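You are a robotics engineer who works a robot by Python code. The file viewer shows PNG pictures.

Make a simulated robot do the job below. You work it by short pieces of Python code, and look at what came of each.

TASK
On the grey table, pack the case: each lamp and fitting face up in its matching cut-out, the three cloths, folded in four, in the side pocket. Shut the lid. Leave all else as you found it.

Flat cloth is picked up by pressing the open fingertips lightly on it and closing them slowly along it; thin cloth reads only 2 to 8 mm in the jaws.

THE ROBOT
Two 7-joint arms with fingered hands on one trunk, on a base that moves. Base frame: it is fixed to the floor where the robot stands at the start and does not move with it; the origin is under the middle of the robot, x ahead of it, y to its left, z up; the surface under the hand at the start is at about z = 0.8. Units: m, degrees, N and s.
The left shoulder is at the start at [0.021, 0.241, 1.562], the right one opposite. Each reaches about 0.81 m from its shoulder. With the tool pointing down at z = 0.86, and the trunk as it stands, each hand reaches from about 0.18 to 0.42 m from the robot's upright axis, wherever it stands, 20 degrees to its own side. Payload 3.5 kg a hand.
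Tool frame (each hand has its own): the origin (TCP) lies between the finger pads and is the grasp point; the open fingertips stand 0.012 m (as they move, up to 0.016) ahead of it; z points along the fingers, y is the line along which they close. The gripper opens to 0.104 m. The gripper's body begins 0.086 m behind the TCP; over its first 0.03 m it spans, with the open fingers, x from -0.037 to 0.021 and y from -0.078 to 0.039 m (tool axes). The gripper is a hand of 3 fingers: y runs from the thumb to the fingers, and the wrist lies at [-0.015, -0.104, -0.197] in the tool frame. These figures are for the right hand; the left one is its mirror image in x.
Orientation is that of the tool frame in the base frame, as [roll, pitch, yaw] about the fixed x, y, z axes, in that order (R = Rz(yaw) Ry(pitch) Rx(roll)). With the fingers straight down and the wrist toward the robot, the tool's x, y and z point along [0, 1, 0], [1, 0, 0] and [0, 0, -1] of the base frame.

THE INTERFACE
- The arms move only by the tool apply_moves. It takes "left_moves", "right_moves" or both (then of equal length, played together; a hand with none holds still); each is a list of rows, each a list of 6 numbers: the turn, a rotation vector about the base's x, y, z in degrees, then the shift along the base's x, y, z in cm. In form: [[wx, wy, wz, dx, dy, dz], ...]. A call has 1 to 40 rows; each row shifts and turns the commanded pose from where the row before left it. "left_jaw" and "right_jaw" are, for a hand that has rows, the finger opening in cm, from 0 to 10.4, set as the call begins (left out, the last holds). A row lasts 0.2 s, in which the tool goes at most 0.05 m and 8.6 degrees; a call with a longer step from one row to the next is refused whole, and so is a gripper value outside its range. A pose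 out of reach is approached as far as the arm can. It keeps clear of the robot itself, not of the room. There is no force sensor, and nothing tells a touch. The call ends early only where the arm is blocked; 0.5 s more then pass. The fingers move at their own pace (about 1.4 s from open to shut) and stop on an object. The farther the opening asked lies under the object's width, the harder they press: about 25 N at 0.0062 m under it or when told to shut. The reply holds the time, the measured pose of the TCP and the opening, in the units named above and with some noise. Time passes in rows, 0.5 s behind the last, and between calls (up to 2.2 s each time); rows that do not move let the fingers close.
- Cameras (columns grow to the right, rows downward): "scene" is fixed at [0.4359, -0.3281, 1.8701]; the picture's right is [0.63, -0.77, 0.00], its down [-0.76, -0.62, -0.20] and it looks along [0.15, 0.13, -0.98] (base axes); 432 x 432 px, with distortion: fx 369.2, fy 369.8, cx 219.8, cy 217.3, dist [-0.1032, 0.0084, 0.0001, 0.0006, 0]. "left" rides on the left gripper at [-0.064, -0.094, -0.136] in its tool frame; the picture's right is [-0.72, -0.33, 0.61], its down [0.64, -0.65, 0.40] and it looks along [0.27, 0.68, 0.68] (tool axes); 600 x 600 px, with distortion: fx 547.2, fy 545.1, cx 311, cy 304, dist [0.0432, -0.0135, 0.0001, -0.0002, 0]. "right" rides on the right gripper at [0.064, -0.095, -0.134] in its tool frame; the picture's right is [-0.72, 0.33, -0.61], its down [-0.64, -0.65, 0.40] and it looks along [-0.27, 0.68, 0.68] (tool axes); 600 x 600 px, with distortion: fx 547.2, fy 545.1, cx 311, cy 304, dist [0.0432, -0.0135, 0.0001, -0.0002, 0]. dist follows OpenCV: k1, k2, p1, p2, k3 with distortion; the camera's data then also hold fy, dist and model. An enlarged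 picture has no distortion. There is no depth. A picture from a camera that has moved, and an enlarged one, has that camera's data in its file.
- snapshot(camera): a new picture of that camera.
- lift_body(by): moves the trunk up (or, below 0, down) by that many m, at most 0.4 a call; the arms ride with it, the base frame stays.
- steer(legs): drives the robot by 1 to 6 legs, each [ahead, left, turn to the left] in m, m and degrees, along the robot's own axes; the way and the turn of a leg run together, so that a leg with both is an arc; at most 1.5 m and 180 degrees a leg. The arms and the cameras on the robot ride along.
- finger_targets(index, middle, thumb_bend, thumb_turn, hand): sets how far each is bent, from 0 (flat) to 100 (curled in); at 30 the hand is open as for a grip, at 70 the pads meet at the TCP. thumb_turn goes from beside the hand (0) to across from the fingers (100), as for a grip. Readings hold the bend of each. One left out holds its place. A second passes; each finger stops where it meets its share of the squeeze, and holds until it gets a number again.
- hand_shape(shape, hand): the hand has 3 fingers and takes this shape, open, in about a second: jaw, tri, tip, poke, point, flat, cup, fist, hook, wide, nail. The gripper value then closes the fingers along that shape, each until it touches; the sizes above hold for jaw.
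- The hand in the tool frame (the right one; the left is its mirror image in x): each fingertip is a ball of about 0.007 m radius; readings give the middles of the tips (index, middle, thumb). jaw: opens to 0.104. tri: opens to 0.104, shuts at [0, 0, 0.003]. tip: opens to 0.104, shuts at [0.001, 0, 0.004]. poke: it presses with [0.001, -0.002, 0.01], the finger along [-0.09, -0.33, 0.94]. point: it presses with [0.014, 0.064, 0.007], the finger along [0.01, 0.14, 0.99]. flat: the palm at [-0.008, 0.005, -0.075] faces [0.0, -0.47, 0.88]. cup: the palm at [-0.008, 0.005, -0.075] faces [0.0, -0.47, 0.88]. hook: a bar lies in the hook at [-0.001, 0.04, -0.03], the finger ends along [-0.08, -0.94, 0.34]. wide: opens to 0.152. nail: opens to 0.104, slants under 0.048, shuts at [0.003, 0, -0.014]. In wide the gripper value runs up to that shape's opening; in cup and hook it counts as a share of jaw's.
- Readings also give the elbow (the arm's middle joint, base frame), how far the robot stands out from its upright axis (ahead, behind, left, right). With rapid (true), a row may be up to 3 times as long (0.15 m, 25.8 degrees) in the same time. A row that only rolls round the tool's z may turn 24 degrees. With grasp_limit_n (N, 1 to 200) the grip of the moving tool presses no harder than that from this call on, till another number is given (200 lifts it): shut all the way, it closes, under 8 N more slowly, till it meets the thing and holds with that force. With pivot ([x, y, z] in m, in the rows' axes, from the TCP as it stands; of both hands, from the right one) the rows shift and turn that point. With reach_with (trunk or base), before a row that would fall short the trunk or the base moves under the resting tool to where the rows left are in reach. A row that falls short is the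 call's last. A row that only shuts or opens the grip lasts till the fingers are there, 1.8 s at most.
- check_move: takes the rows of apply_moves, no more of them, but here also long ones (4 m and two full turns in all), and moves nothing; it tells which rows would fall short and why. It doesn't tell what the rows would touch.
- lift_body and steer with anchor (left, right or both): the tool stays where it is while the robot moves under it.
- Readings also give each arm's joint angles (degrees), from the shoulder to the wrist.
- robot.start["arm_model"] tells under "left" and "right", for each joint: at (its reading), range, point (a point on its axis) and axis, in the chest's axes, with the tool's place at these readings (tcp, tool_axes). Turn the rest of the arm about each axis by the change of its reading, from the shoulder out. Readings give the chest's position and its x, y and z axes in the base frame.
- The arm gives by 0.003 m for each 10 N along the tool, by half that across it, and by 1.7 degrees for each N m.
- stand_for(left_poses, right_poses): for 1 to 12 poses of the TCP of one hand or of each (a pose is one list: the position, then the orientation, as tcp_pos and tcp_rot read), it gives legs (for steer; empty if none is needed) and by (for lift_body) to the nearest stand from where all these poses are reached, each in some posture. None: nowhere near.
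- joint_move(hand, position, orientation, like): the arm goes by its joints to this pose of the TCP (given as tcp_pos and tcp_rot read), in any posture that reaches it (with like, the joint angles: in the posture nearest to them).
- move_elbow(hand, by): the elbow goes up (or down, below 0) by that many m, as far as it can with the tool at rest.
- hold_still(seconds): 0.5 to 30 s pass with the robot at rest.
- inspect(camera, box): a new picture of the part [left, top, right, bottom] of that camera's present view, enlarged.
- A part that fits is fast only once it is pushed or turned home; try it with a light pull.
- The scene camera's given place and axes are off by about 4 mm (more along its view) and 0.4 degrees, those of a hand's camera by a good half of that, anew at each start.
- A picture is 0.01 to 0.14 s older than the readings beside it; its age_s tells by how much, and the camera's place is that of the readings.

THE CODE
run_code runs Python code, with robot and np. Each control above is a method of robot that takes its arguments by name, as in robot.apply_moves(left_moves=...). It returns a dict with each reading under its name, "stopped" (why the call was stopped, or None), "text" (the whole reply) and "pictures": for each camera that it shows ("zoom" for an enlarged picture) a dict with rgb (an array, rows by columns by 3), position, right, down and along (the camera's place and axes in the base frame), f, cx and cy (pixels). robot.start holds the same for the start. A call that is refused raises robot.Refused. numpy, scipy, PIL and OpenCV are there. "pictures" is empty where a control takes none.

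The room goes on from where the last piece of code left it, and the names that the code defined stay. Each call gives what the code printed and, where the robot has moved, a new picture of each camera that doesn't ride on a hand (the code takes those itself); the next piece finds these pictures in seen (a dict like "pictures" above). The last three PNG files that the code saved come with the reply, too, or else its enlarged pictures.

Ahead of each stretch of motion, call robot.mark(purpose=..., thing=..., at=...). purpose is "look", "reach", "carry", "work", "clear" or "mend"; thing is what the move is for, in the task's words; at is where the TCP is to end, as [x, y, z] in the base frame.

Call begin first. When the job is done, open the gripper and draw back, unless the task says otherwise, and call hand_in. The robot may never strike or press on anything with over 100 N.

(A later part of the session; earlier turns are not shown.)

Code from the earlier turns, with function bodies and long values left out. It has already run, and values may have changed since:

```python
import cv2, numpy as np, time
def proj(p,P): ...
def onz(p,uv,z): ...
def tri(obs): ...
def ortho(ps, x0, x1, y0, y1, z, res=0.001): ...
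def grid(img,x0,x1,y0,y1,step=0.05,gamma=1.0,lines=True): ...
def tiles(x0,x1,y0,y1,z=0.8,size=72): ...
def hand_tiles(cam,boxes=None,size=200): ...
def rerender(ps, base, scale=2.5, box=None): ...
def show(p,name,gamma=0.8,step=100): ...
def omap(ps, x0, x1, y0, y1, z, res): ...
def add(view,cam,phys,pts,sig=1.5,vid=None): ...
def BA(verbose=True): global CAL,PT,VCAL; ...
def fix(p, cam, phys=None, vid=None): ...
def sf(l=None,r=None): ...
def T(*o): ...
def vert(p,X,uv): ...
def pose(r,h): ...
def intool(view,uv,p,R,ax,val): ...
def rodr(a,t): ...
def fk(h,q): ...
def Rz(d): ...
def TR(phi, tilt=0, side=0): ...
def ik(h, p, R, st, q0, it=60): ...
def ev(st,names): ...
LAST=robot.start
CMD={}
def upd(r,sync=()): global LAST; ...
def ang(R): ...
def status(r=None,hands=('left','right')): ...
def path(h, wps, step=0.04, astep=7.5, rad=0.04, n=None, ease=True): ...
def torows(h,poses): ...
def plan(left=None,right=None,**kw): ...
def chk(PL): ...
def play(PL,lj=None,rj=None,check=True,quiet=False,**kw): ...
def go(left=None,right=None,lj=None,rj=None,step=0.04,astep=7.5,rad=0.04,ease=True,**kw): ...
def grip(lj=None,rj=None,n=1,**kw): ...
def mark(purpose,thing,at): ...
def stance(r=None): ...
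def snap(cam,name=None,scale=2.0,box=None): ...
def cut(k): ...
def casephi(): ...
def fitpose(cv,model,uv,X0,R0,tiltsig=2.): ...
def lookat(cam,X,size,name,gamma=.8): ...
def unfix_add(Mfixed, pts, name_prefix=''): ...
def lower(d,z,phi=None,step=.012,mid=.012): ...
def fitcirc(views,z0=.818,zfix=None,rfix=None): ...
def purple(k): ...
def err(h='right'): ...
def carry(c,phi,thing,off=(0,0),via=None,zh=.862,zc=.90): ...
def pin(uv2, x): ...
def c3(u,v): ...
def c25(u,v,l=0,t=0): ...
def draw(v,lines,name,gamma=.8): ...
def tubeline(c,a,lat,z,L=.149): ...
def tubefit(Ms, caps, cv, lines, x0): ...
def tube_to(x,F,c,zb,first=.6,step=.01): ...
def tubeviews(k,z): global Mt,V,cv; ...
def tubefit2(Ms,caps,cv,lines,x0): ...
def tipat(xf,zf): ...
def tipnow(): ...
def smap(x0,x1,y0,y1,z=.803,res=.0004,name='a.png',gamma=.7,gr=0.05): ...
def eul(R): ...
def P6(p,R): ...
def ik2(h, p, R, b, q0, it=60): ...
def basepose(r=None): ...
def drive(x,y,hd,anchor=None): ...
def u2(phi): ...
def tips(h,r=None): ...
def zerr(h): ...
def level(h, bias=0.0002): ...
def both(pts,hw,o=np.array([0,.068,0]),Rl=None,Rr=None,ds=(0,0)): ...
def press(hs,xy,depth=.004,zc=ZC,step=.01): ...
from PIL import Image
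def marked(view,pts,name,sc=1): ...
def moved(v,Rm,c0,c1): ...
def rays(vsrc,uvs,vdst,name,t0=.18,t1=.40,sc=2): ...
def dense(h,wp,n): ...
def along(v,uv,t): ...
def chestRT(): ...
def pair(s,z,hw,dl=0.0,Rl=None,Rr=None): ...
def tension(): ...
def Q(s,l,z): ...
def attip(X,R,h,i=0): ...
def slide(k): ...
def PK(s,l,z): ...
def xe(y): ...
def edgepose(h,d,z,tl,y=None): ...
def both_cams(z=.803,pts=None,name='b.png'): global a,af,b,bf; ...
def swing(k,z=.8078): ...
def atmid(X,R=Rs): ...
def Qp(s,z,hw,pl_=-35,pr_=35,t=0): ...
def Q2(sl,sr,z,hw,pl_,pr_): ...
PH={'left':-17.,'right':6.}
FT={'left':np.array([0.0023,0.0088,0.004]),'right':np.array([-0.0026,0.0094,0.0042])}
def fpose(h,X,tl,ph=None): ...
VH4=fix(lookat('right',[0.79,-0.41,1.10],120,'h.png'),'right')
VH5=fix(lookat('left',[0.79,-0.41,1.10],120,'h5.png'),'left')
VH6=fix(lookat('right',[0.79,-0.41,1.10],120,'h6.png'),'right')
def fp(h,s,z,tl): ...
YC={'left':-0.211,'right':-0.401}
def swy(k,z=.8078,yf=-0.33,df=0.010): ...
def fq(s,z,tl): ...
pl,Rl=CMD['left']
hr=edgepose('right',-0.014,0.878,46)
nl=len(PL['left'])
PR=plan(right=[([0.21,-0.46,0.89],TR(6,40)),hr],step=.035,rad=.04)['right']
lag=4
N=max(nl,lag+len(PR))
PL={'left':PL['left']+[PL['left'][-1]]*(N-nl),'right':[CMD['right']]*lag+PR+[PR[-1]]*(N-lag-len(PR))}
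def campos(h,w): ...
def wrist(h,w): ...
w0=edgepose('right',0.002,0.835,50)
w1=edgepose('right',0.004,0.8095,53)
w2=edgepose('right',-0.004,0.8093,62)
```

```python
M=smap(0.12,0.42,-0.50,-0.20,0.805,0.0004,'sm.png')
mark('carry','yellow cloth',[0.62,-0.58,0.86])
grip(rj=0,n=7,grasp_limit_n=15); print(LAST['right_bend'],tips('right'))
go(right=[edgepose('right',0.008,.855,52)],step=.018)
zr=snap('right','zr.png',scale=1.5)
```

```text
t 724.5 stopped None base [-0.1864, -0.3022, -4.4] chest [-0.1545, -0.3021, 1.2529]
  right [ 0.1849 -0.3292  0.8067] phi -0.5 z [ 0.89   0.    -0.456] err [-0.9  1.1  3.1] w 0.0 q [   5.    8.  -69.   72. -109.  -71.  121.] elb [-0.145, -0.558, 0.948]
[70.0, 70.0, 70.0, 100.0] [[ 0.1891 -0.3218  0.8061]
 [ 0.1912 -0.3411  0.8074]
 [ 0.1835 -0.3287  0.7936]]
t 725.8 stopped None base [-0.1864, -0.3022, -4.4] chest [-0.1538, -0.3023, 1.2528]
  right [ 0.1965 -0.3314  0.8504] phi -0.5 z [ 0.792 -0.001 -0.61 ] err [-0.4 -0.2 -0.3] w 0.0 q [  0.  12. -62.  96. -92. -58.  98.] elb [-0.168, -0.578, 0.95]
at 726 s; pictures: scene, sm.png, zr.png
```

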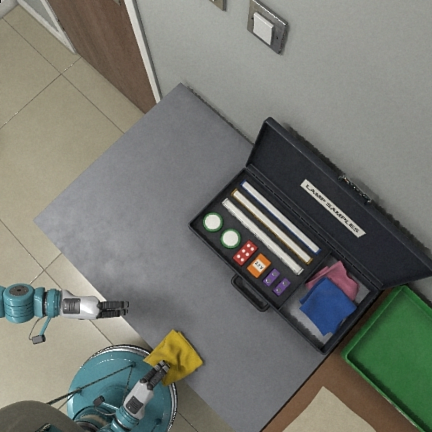

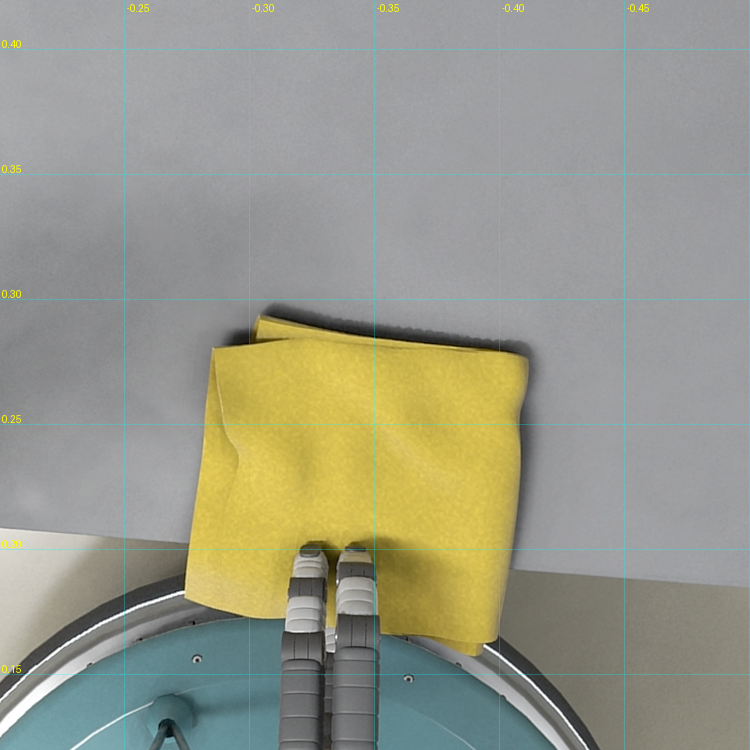

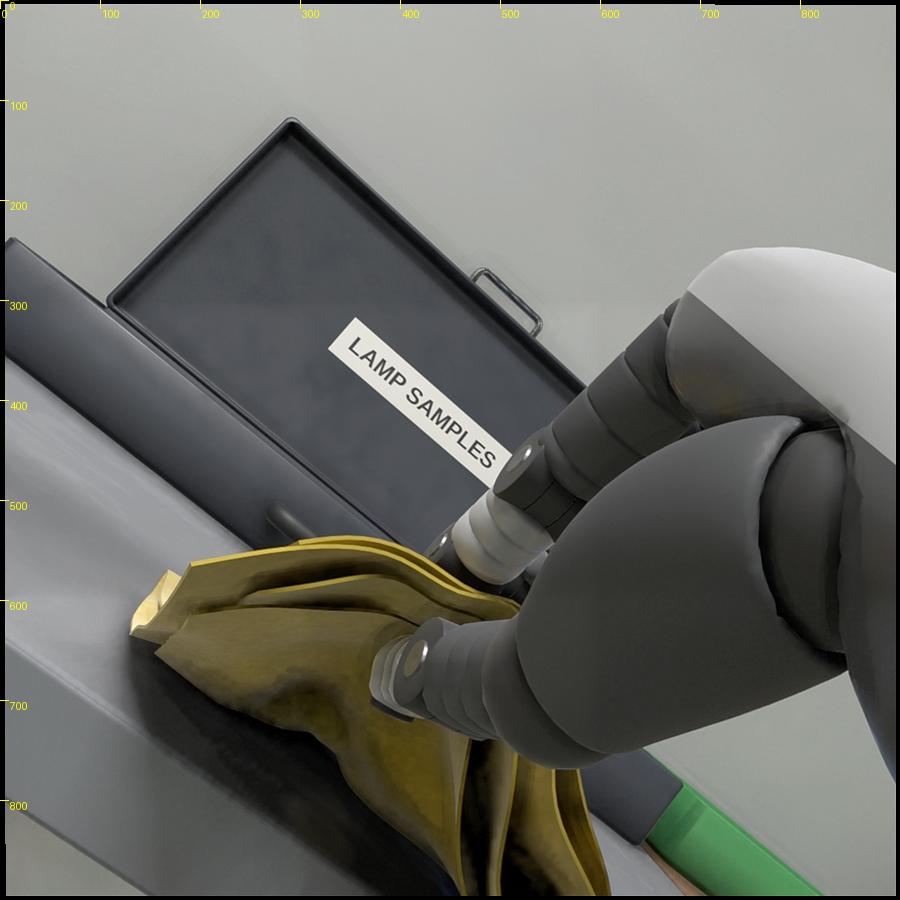

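```python
PL=plan(right=[([0.235,-0.337,0.915],TR(-2,32)),([0.255,-0.40,0.975],TR(-4,12)),([0.235,-0.508,0.985],TR(-4.5,0))],step=.03,rad=.04)
print(chk(PL))
play(PL)
both_cams(None,name='bc.png')
zs=lookat('scene',[0.235,-0.508,0.93],110,'zs.png')
```

```text
every row is in reach
right fingertips at the last pose, as now bent (base frame): [[0.236, -0.505, 0.981], [0.236, -0.52, 0.98], [0.223, -0.509, 0.98]]
t 728.6 stopped None base [-0.1864, -0.3022, -4.4] chest [-0.1541, -0.3022, 1.2536]
  right [ 0.2354 -0.5075  0.9846] phi -4.4 z [ 0.007  0.003 -1.   ] err [ 0.4  0.5 -0.4] w 0.0 q [  27.   22.  -26.  132.   13. -107.   35.] elb [-0.03, -0.655, 0.998]
at 730 s; pictures: scene, bc.png, zs.png
```

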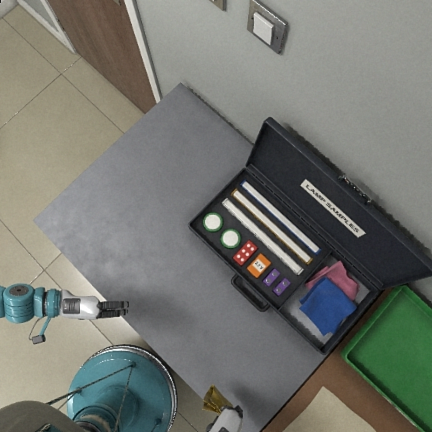

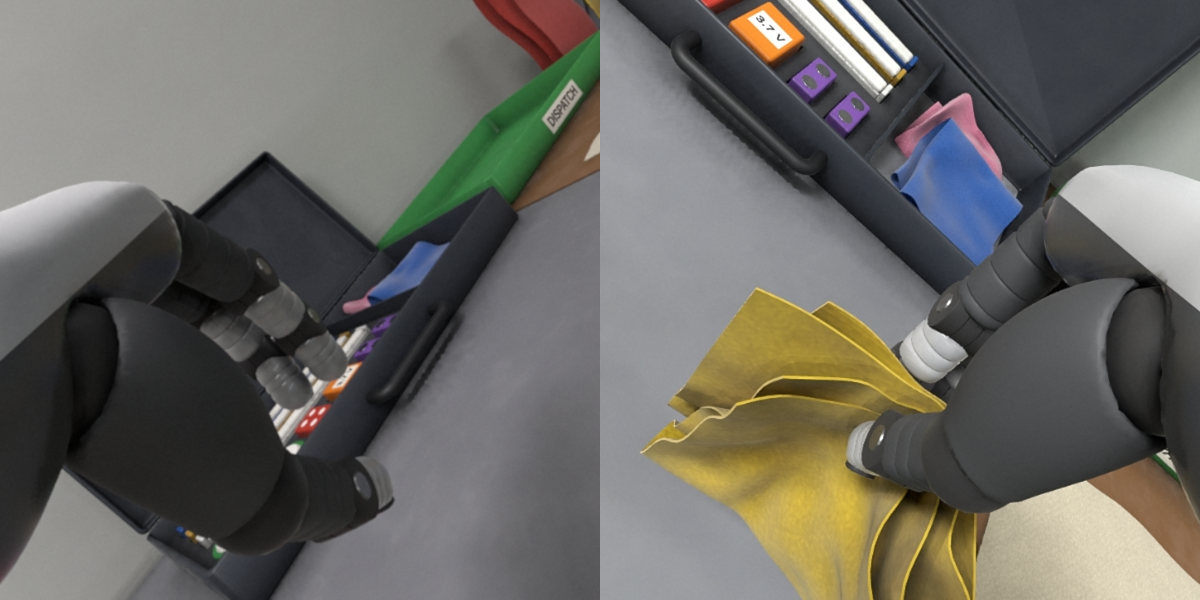

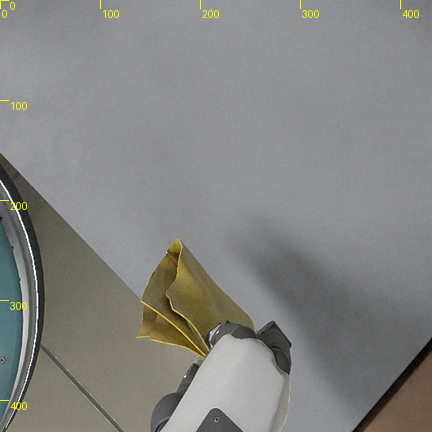

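```python
drive(0.04,-0.36,-4.6)
both_cams(None,name='bc.png')
zl=lookat('left',CMD['right'][0]-[0,0,.06],260,'zl.png')
zs=lookat('scene',CMD['right'][0]-[0,0,.06],130,'zs.png')
```

```text
t 731.7 stopped None base [0.0463, -0.3622, -4.3] chest [0.081, -0.363, 1.2536]
  left [ 0.4845 -0.2198  0.9489] phi -49.5 z [ 0.366 -0.438 -0.821] err [0. 0. 0.] w 0.0282 q [ 20.  68. -48. 123.  20.  -6.  36.] elb [0.19, 0.143, 1.13]
  right [ 0.4707 -0.5678  0.9845] phi -4.3 z [ 0.007  0.001 -1.   ] err [0. 0. 0.] w 0.0 q [  27.   22.  -26.  131.   13. -107.   35.] elb [0.205, -0.715, 0.998]
base [ 0.048 -0.36  -4.383  1.254]
at 733 s; pictures: scene, bc.png, zl.png, zs.png
```

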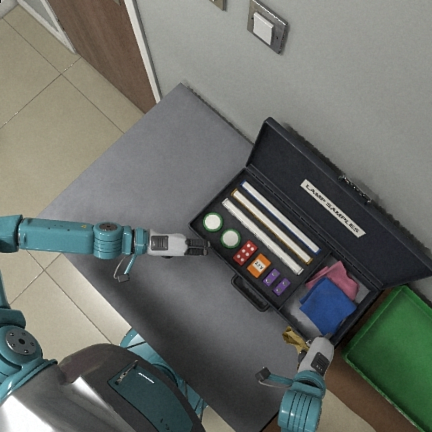

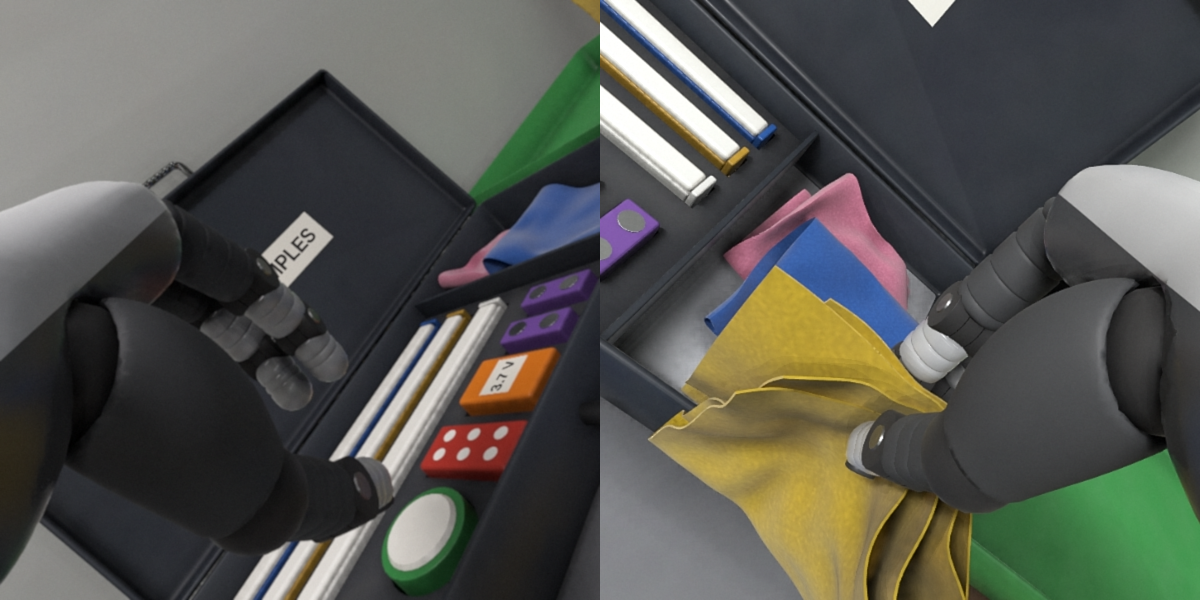

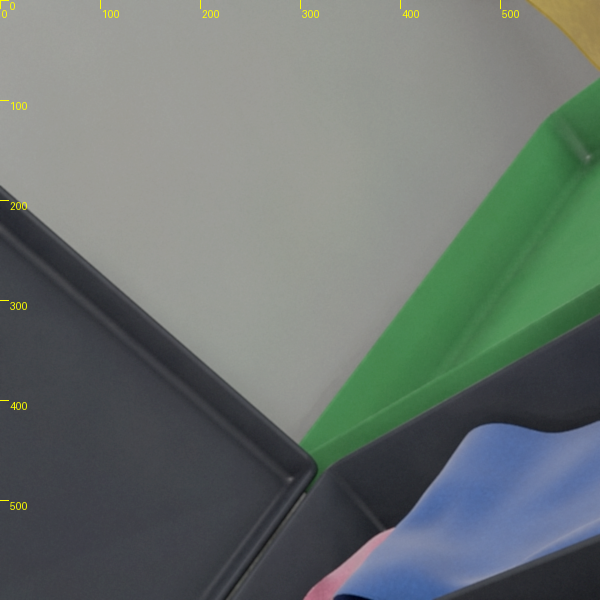

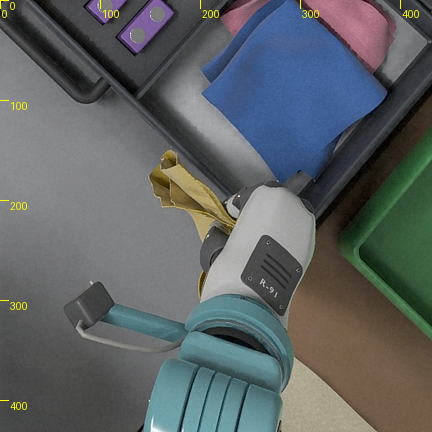

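```python
print(PK(0,0,0),PK(.1,0,0))
W=[(PK(-.018,.003,.932),TR(-4.4,-4)),(PK(.03,.003,.905),TR(-4.4,-12)),(PK(.075,.003,.888),TR(-4.4,-18))]
PL=plan(right=W,step=.02,rad=.03); print(chk(PL))
mark('carry','yellow cloth',PK(.125,.003,.86))
play(PL)
both_cams(None,name='bc.png')
M=smap(0.42,0.77,-0.72,-0.42,0.83,0.0004,'sm.png')
```

```text
[ 0.5    -0.5685  0.    ] [ 0.5997 -0.5762  0.    ]
every row is in reach
right fingertips at the last pose, as now bent (base frame): [[0.575, -0.566, 0.884], [0.574, -0.583, 0.884], [0.562, -0.571, 0.888]]
t 736.1 stopped None base [0.0468, -0.3623, -4.3] chest [0.081, -0.3631, 1.2536]
  right [ 0.5743 -0.5713  0.8881] phi -4.2 z [-0.305  0.024 -0.952] err [-0.7 -0.   0.1] w 0.0 q [ 43.  12. -27.  82.  19. -94.  24.] elb [0.28, -0.672, 1.032]
at 736 s; pictures: scene, bc.png, sm.png
```

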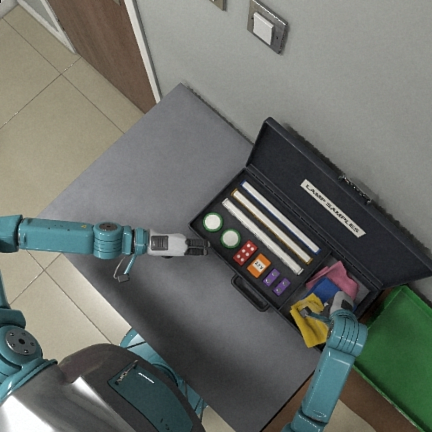

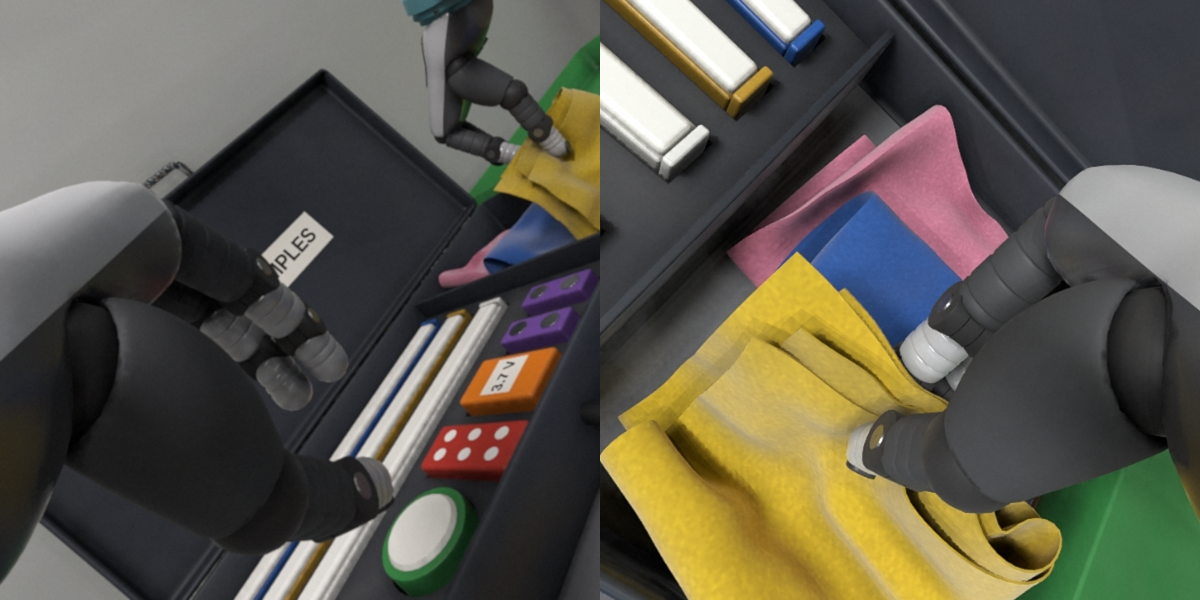

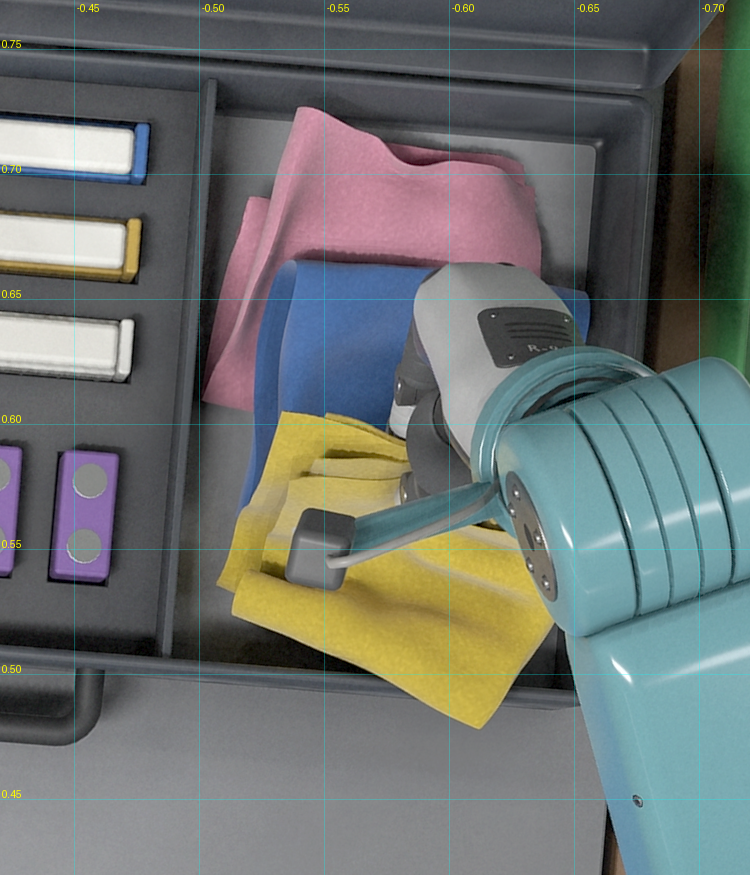

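```python
W=[(PK(.10,.006,.882),TR(6,-18)),(PK(.118,.007,.868),TR(11,-18))]
PL=plan(right=W,step=.012,astep=4,rad=.02); print(chk(PL))
play(PL)
both_cams(None,name='bc.png')
M=smap(0.42,0.77,-0.72,-0.42,0.83,0.0004,'sm.png')
```

```text
every row is in reach
right fingertips at the last pose, as now bent (base frame): [[0.617, -0.565, 0.864], [0.62, -0.582, 0.864], [0.606, -0.573, 0.868]]
t 738.1 stopped None base [0.0468, -0.3623, -4.3] chest [0.0811, -0.363, 1.2536]
  right [ 0.6173 -0.5701  0.8679] phi 10.8 z [-0.303 -0.054 -0.952] err [-0.9  0.5 -0.1] w 0.0 q [ 51.  10. -29.  62.  26. -82.   6.] elb [0.312, -0.659, 1.061]
at 738 s; pictures: scene, bc.png, sm.png
```

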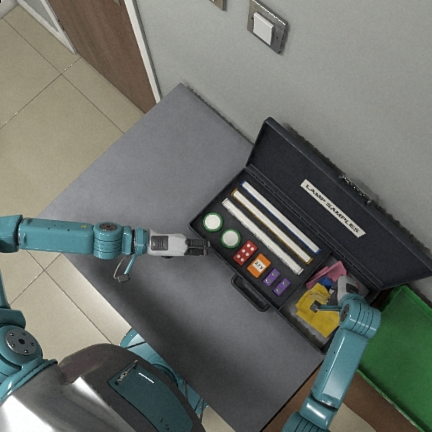

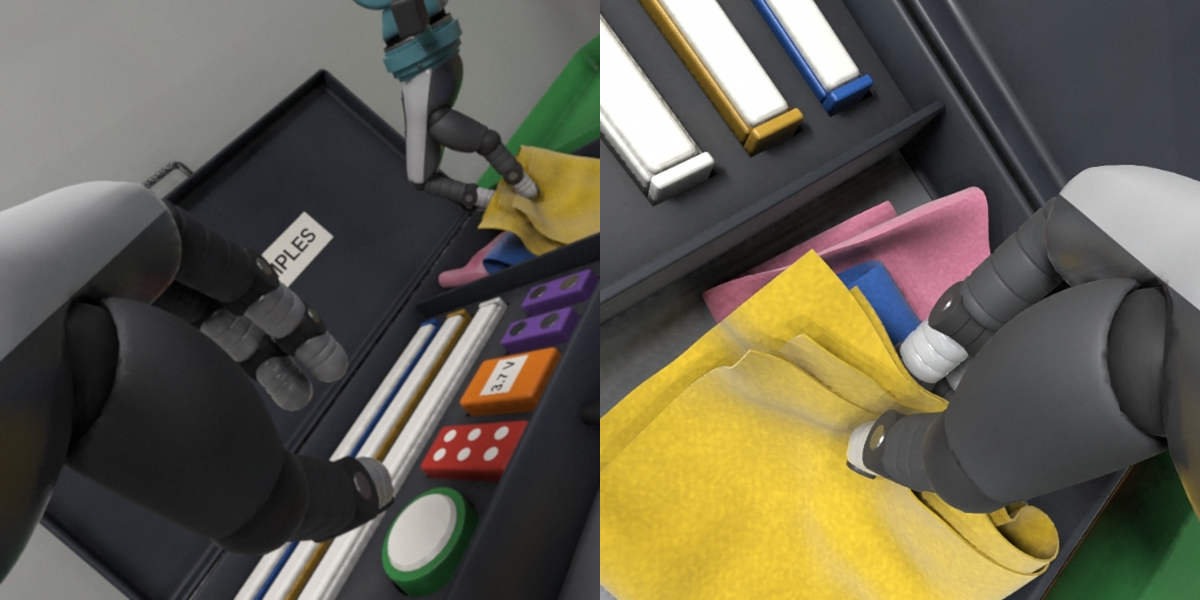

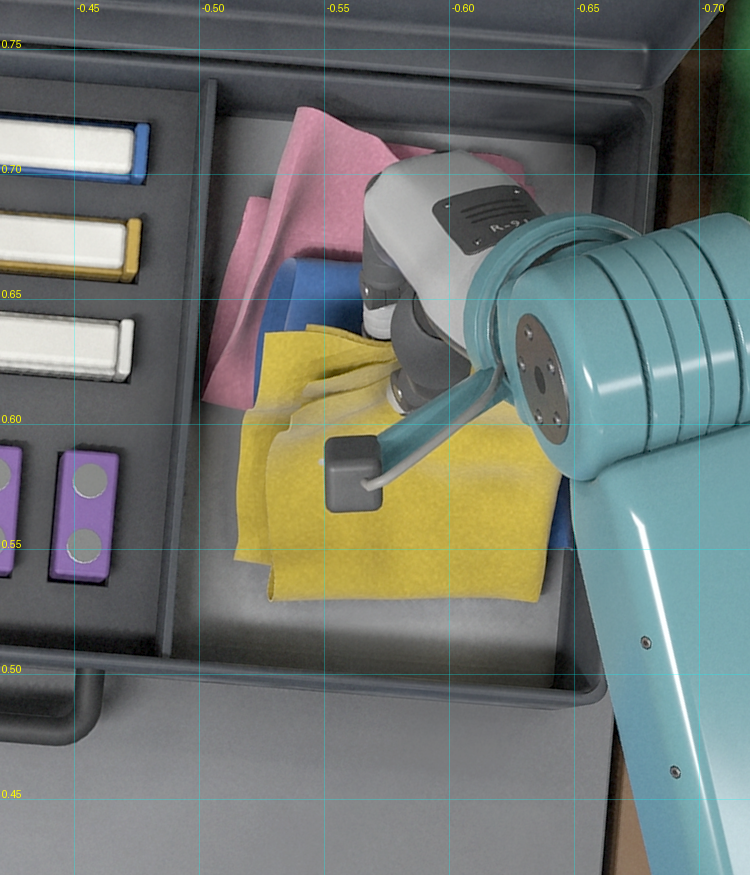

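```python
p1=PK(.116,.007,.850); R1=TR(10,-18)
go(right=[(p1,R1)],step=.008,quiet=True); print(pose(LAST,'right')[0]-CMD['right'][0])
p2=PK(.132,.009,.853); R2=TR(10,-14); p3=PK(.142,.009,.905)
PL={'right':dense('right',[(p2,R2)],4)}; print(chk(PL))
mark('clear','yellow cloth',p3)
play(PL,rj=3.2,quiet=True)
go(right=[(p3,TR(8,-6))],step=.018)
both_cams(None,name='bc.png')
M=smap(0.42,0.77,-0.72,-0.42,0.83,0.0004,'sm.png')
```

```text
[-0.0009  0.0004  0.0001]
every row is in reach
right fingertips at the last pose, as now bent (base frame): [[0.632, -0.564, 0.849], [0.635, -0.581, 0.849], [0.62, -0.572, 0.852]]
t 742.5 stopped None base [0.0468, -0.3623, -4.3] chest [0.081, -0.3631, 1.2536]
  right [ 0.642  -0.5697  0.9048] phi 8.0 z [-0.104 -0.013 -0.995] err [-0.3  0.7 -0.2] w 0.0317 q [ 48.  12. -27.  74.  22. -77.  10.] elb [0.299, -0.671, 1.05]
at 743 s; pictures: scene, bc.png, sm.png
```

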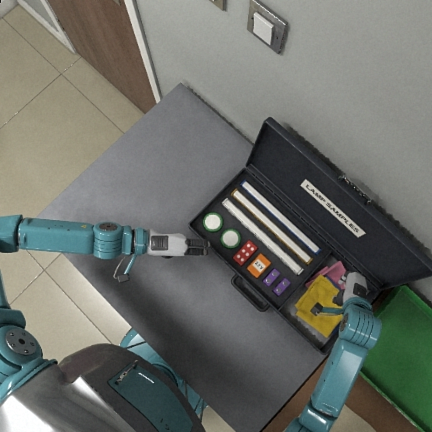

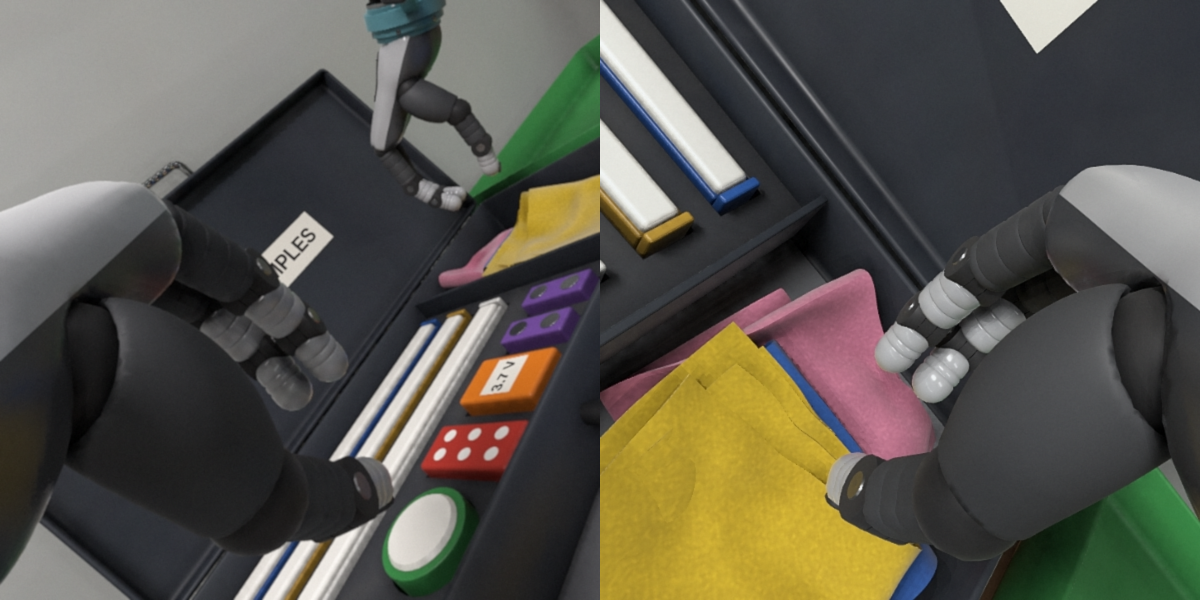

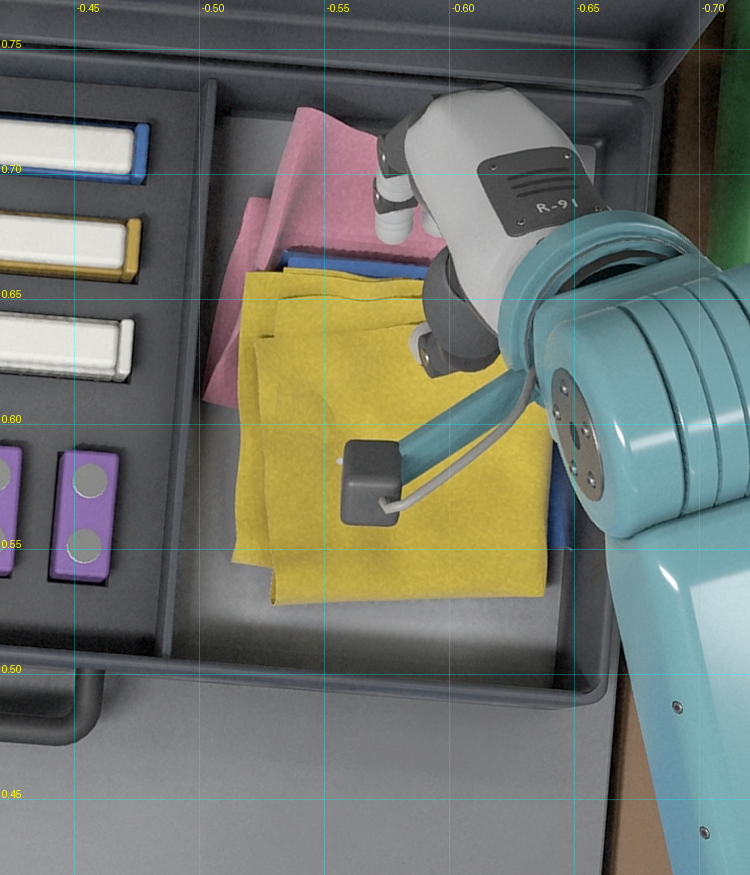

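```python
M=smap(0.45,0.95,-0.72,-0.10,0.84,0.0006,'sm.png')
zh=lookat('scene',[0.80,-0.415,1.10],60,'zh.png'); zhf=fix(zh,'scene')
zl=lookat('left',[0.63,-0.59,0.84],200,'zl.png')
# handle corners (bar centre line ends) in the saved views
L=T((VH4,(233,208)),(VH5,(217,353)),(VH6,(228,234))); Rr_=T((VH4,(446,417)),(VH5,(411,198)),(VH6,(423,389)))
print(L,Rr_)
print(proj(zhf,L[0]),proj(zhf,Rr_[0]))
```

```text
(array([ 0.7981, -0.3816,  1.1052]), array([0.2, 0.2, 0.4])) (array([ 0.798 , -0.4583,  1.1083]), array([0.2, 0.2, 0.3]))
[132.663  155.5102] [335.8375 301.5379]
at 743 s; pictures: sm.png, zh.png, zl.png
```

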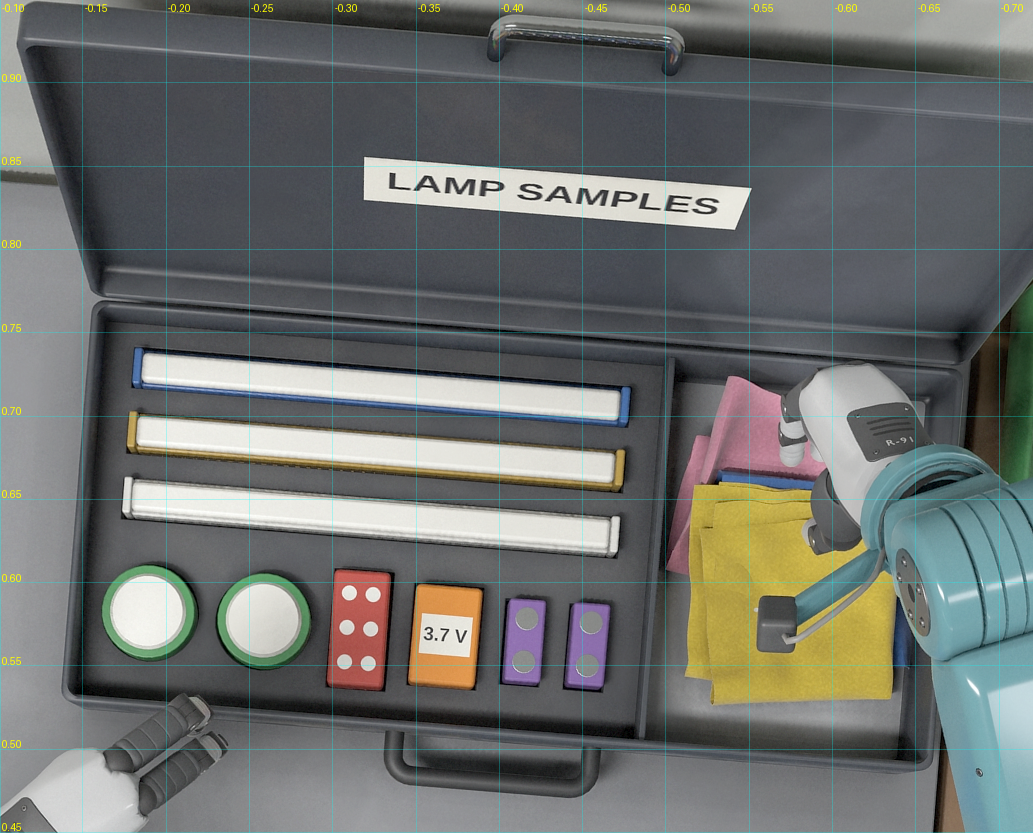

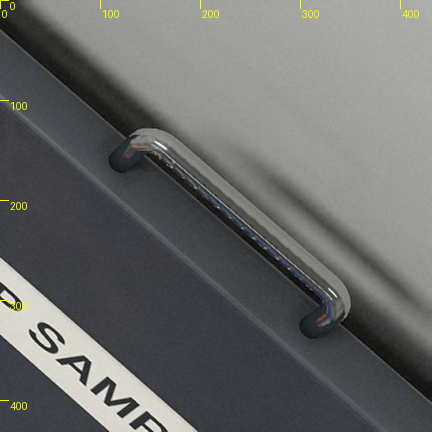

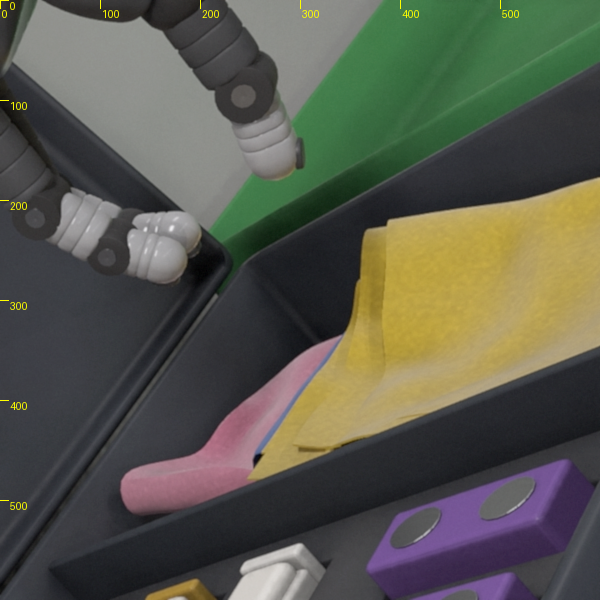

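```python
Lh=T((VH4,(233,208)),(VH5,(217,353)),(VH6,(228,234)),(zhf,(143,138))); Rh=T((VH4,(446,417)),(VH5,(411,198)),(VH6,(423,389)),(zhf,(340,303)))
print(Lh,Rh)
zA=fix(lookat('scene',[0.80,-0.165,1.08],50,None),'scene'); zB=fix(lookat('scene',[0.765,-0.67,1.08],50,None),'scene')
zC=fix(lookat('scene',[0.765,-0.162,0.852],50,None),'scene'); zD=fix(lookat('left',[0.725,-0.67,0.852],100,None),'left'); zE=fix(lookat('left',[0.765,-0.67,1.08],100,None),'left')
zF=fix(lookat('scene',[0.535,-0.144,0.852],50,None),'scene')
def tile(vs,name):
    ims=[]
    for v in vs:
        show(v,'t.png',.55); ims.append(np.array(Image.open('t.png').convert('RGB').resize((432,432))))
    rows=[np.hstack(ims[i:i+3]) for i in range(0,len(ims),3)]; Image.fromarray(np.vstack(rows)).save(name)
tile([zA,zB,zC,zD,zE,zF],'tl.png')
sc=fix(robot.snapshot(camera='scene')['pictures']['scene'],'scene')
print('table rear',onz(sc,(180,84),.8015),onz(sc,(252,141),.8015))
```

```text
(array([ 0.8037, -0.3817,  1.1072]), array([0.5, 1.2, 0.2, 1.2])) (array([ 0.7985, -0.4587,  1.1085]), array([0.2, 0.2, 0.6, 0.8]))
table rear [0.8736 0.1903 0.8015] [ 0.8641 -0.115   0.8015]
at 743 s; pictures: t.png, tl.png
```

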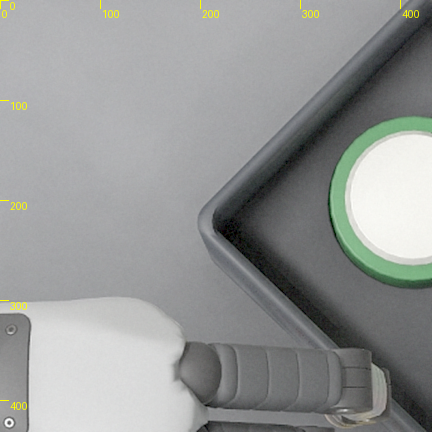

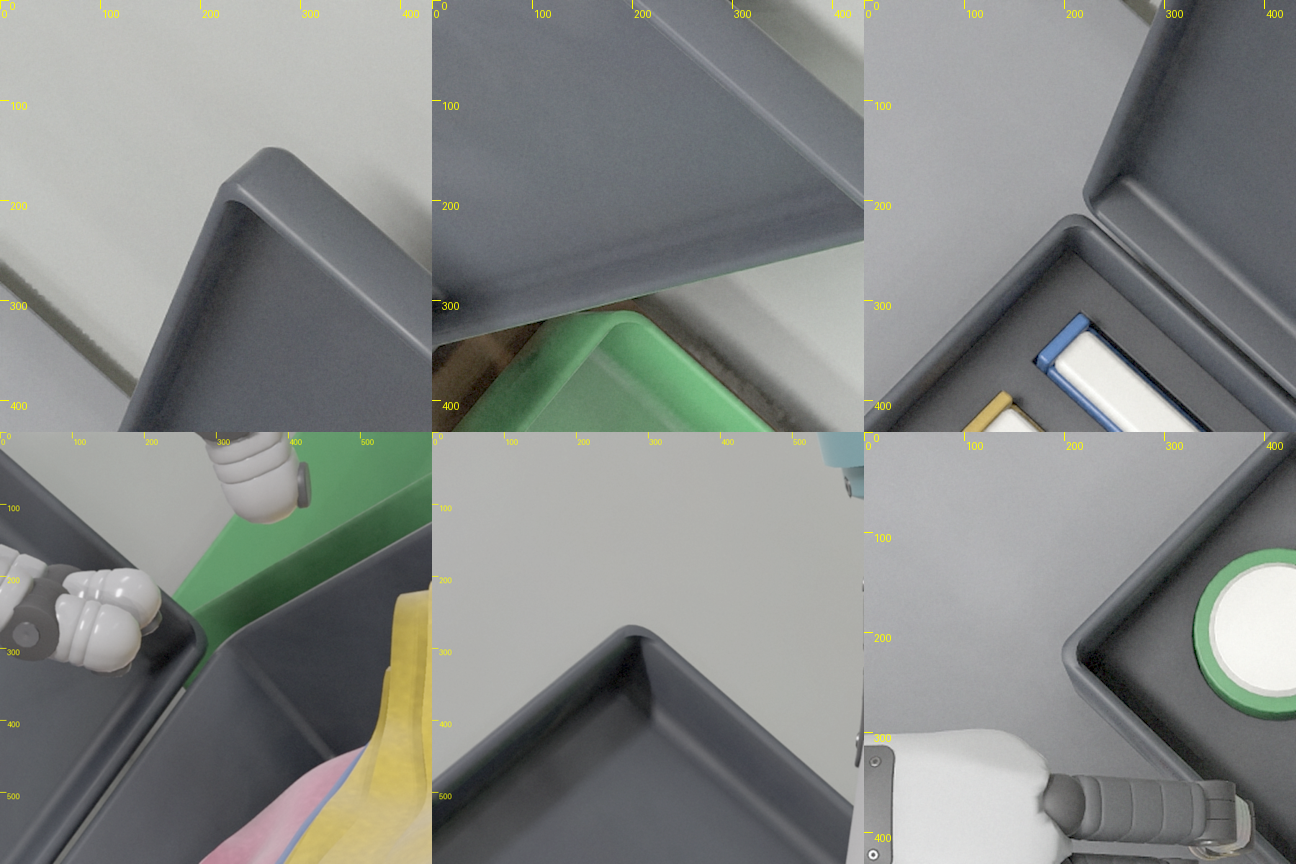

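```python
zrf=fix(zr,'right')
lt=T((zA,(230,193)),(zrf,(291,121))); lb=T((zC,(228,197)),(zrf,(111,301)))
bfl=onz(zC,(212,221),.852); bnl=onz(zF,(208,219),.852)
print(lt,lb,bfl,bnl, T((zF,(208,219)),(zrf,(11,241))))
pu3=np.array([np.cos(np.radians(-4.45)),np.sin(np.radians(-4.45)),0]); ax=np.array([-pu3[1],pu3[0],0])
f2=lambda X: np.array([X@pu3,X[2]])
A,B,a2,b2=f2(lt[0]),f2(lb[0]),f2(bnl),f2(bfl)
print(np.linalg.norm(A-B),np.linalg.norm(a2-b2))
ang=np.arctan2(*(a2-b2)[::-1])-np.arctan2(*(A-B)[::-1]); ang=ang%(2*np.pi); print('angle',np.degrees(ang))
Rm=np.array([[np.cos(ang),-np.sin(ang)],[np.sin(ang),np.cos(ang)]])
piv=np.linalg.solve(np.eye(2)-Rm,(a2+b2)/2-Rm@((A+B)/2)); print('pivot',piv,'base rear',b2,'lid',B)
Hc=(Lh[0]+Rh[0])/2+[0,0,.0006]; h2=f2(Hc); print('handle',Hc,'r',np.linalg.norm(h2-piv),'closed',piv+Rm@(h2-piv),'front rim',a2)
```

```text
(array([ 0.808 , -0.165 ,  1.0839]), array([0.1, 0.1])) (array([ 0.7703, -0.1617,  0.8588]), array([0.1, 0.1])) [ 0.7624 -0.1616  0.852 ] [ 0.5333 -0.1429  0.852 ] (array([ 0.5332, -0.1414,  0.8497]), array([1.1, 1.1]))
0.22830124261221033 0.22989614016520765
angle 99.5240694044212
pivot [0.7791 0.8517] base rear [0.7726 0.852 ] lid [0.7806 0.8588]
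handle [ 0.8011 -0.4202  1.1085] r 0.2620518036554005 closed [0.5172 0.8607] front rim [0.5427 0.852 ]
at 743 s; pictures: none, as the robot has not moved
```

```python
lat=Hc@ax; v0=h2-piv
def lidpose(th,tl,dr=0.):
    a_=np.radians(th); v=np.array([[np.cos(a_),-np.sin(a_)],[np.sin(a_),np.cos(a_)]])@v0*(1+dr/np.linalg.norm(v0)); q=piv+v
    return pu3*q[0]+ax*lat+[0,0,q[1]],TR(-4.45,tl)
g0=lidpose(0,38); zt=g0[1][:,2]
qr=np.array(LAST['right_joint angles'])
for th in (0,25,50,75,99.5):
    w=lidpose(th,38+14*th/99.5); q,e,m,pts=ik2('right',*w,basepose(),qr); qr=q; print(th,np.round(w[0],3),np.round(q),round(e,4),round(m,1),np.round(wrist('right',w),3))
pre=(g0[0]-zt*0.045,g0[1])
PL=plan(right=[([0.635,-0.535,1.0],TR(3,10)),([0.70,-0.43,1.145],TR(-4.45,34)),pre],left=[([0.37,-0.14,0.94],TR(-35,42))],step=.04,rad=.05)
print(chk(PL))
mark('reach','lid',g0[0])
play(PL,rj=2.0)
print(tips('right'))
both_cams(None,name='bc.png')
```

```text
0 [ 0.801 -0.42   1.108] [ 73.  -5. -52.  51. -12. -51.  59.] 0.0 17.5 [ 0.597 -0.419  1.2  ]
25 [ 0.688 -0.411  1.107] [ 60.   6. -57.  92. -18. -74.  61.] 0.0 28.9 [ 0.479 -0.41   1.185]
50 [ 0.586 -0.404  1.057] [ 41.   9. -61. 111. -36. -80.  61.] 0.0 31.6 [ 0.373 -0.402  1.122]
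75 [ 0.515 -0.398  0.969] [ 22.  11. -66. 111. -59. -73.  71.] 0.0 33.4 [ 0.298 -0.396  1.021]
99.5 [ 0.488 -0.396  0.861] [ 14.  10. -69.  90. -79. -68.  96.] 0.0 33.2 [ 0.268 -0.394  0.9  ]
every row is in reach
left fingertips at the last pose, as now bent (base frame): [[0.381, -0.156, 0.952], [0.391, -0.142, 0.952], [0.356, -0.132, 0.923]]
right fingertips at the last pose, as now bent (base frame): [[0.794, -0.413, 1.155], [0.793, -0.43, 1.155], [0.756, -0.416, 1.127]]
t 745.2 stopped None base [0.0454, -0.3615, -4.4] chest [0.0809, -0.363, 1.2536]
Traceback (most recent call last):
  File "code277", line 13, in <module>
    play(PL,rj=2.0)
    ~~~~^^^^^^^^^^^
  File "code11", line 64, in play
    if not quiet or bad: status(r,tuple(PL))
                         ~~~~~~^^^^^^^^^^^^^
  File "code11", line 15, in status
    print(' ',h,p,'phi %.1f'%ang(R),'z',R[:,2].round(3),'err',np.round(e,1),'w',r[h+'_grip_width'],'q',np.round(r[h+'_joint angles']),'elb',r[h+'_elbow'])
                             ~~~^^^
TypeError: 'numpy.float64' object is not callable
at 745 s; pictures: scene
```

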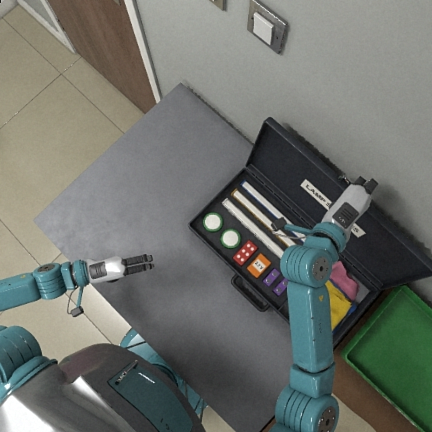

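```python
def ang(R): return np.degrees(np.arctan2(R[1,1],R[0,1]))
status(); print(tips('right'))
zq=lookat('right',Hc,330,None); zqf=fix(zq,'right')
im=marked(zqf,[Lh[0],Rh[0],Hc],'zq.png')
M=smap(0.45,0.78,-0.72,-0.42,0.83,0.0005,'sm.png')
```

```text
t 745.2 stopped None base [0.0454, -0.3615, -4.4] chest [0.0809, -0.363, 1.2536]
  left [ 0.3694 -0.1397  0.9409] phi -35.0 z [ 0.545 -0.384 -0.745] err [-0.6  0.3  0.9] w 0.0282 q [-54.  47.  11. 135.   2.   8.  31.] elb [-0.022, 0.112, 1.126]
  right [ 0.7729 -0.4172  1.1434] phi -4.6 z [ 0.612 -0.052 -0.789] err [-0.6  0.9 -0.5] w 0.0198 q [ 73.  -2. -53.  64.  -8. -62.  56.] elb [0.369, -0.595, 1.155]
[[ 0.7897 -0.4116  1.1503]
 [ 0.7873 -0.4294  1.1508]
 [ 0.761  -0.4163  1.1297]]
at 745 s; pictures: zq.png, sm.png
```

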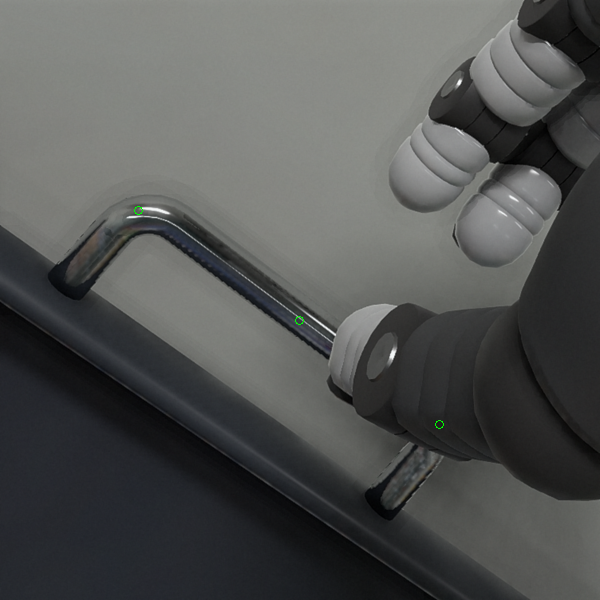

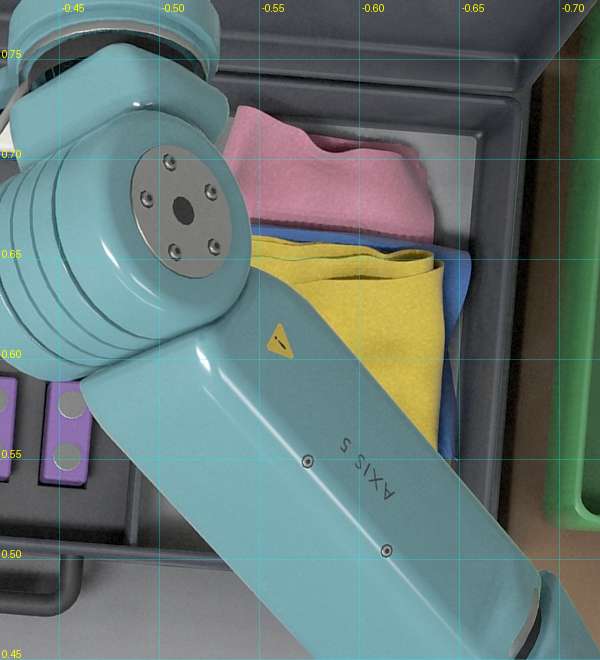

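```python
e=pose(LAST,'right')[0]-CMD['right'][0]
off=-zt*0.001-e
go(right=[(g0[0]+off,g0[1])],step=.015)
print(tips('right'))
zq=lookat('right',Hc,330,None); marked(fix(zq,'right'),[Lh[0],Rh[0],Hc],'zq0.png')
mark('work','lid',lidpose(99.5,52)[0])
grip(rj=0,n=4,grasp_limit_n=15); print(LAST['right_bend'],tips('right'))
zq=lookat('right',Hc,330,None); im=marked(fix(zq,'right'),[Lh[0],Rh[0],Hc],'zq.png')
```

```text
t 746.7 stopped None base [0.0453, -0.3615, -4.4] chest [0.0812, -0.3631, 1.2529]
  right [ 0.8007 -0.4209  1.1098] phi -4.6 z [ 0.612 -0.052 -0.789] err [-0.4  0.1 -0. ] w 0.0198 q [ 77.  -3. -62.  51.  -5. -52.  65.] elb [0.374, -0.587, 1.171]
[[ 0.8175 -0.4153  1.1167]
 [ 0.8151 -0.4331  1.1172]
 [ 0.7889 -0.4202  1.0971]]
t 748.5 stopped None base [0.0453, -0.3615, -4.4] chest [0.0813, -0.363, 1.2529]
  right [ 0.801  -0.4209  1.1093] phi -4.6 z [ 0.612 -0.052 -0.789] err [-0.1  0.1 -0.5] w 0.0032 q [ 77.  -3. -62.  51.  -5. -52.  65.] elb [0.374, -0.587, 1.171]
[69.0, 70.0, 67.0, 100.0] [[ 0.8103 -0.4168  1.1098]
 [ 0.8081 -0.432   1.1127]
 [ 0.7947 -0.4203  1.1013]]
at 749 s; pictures: scene, zq0.png, zq.png
```

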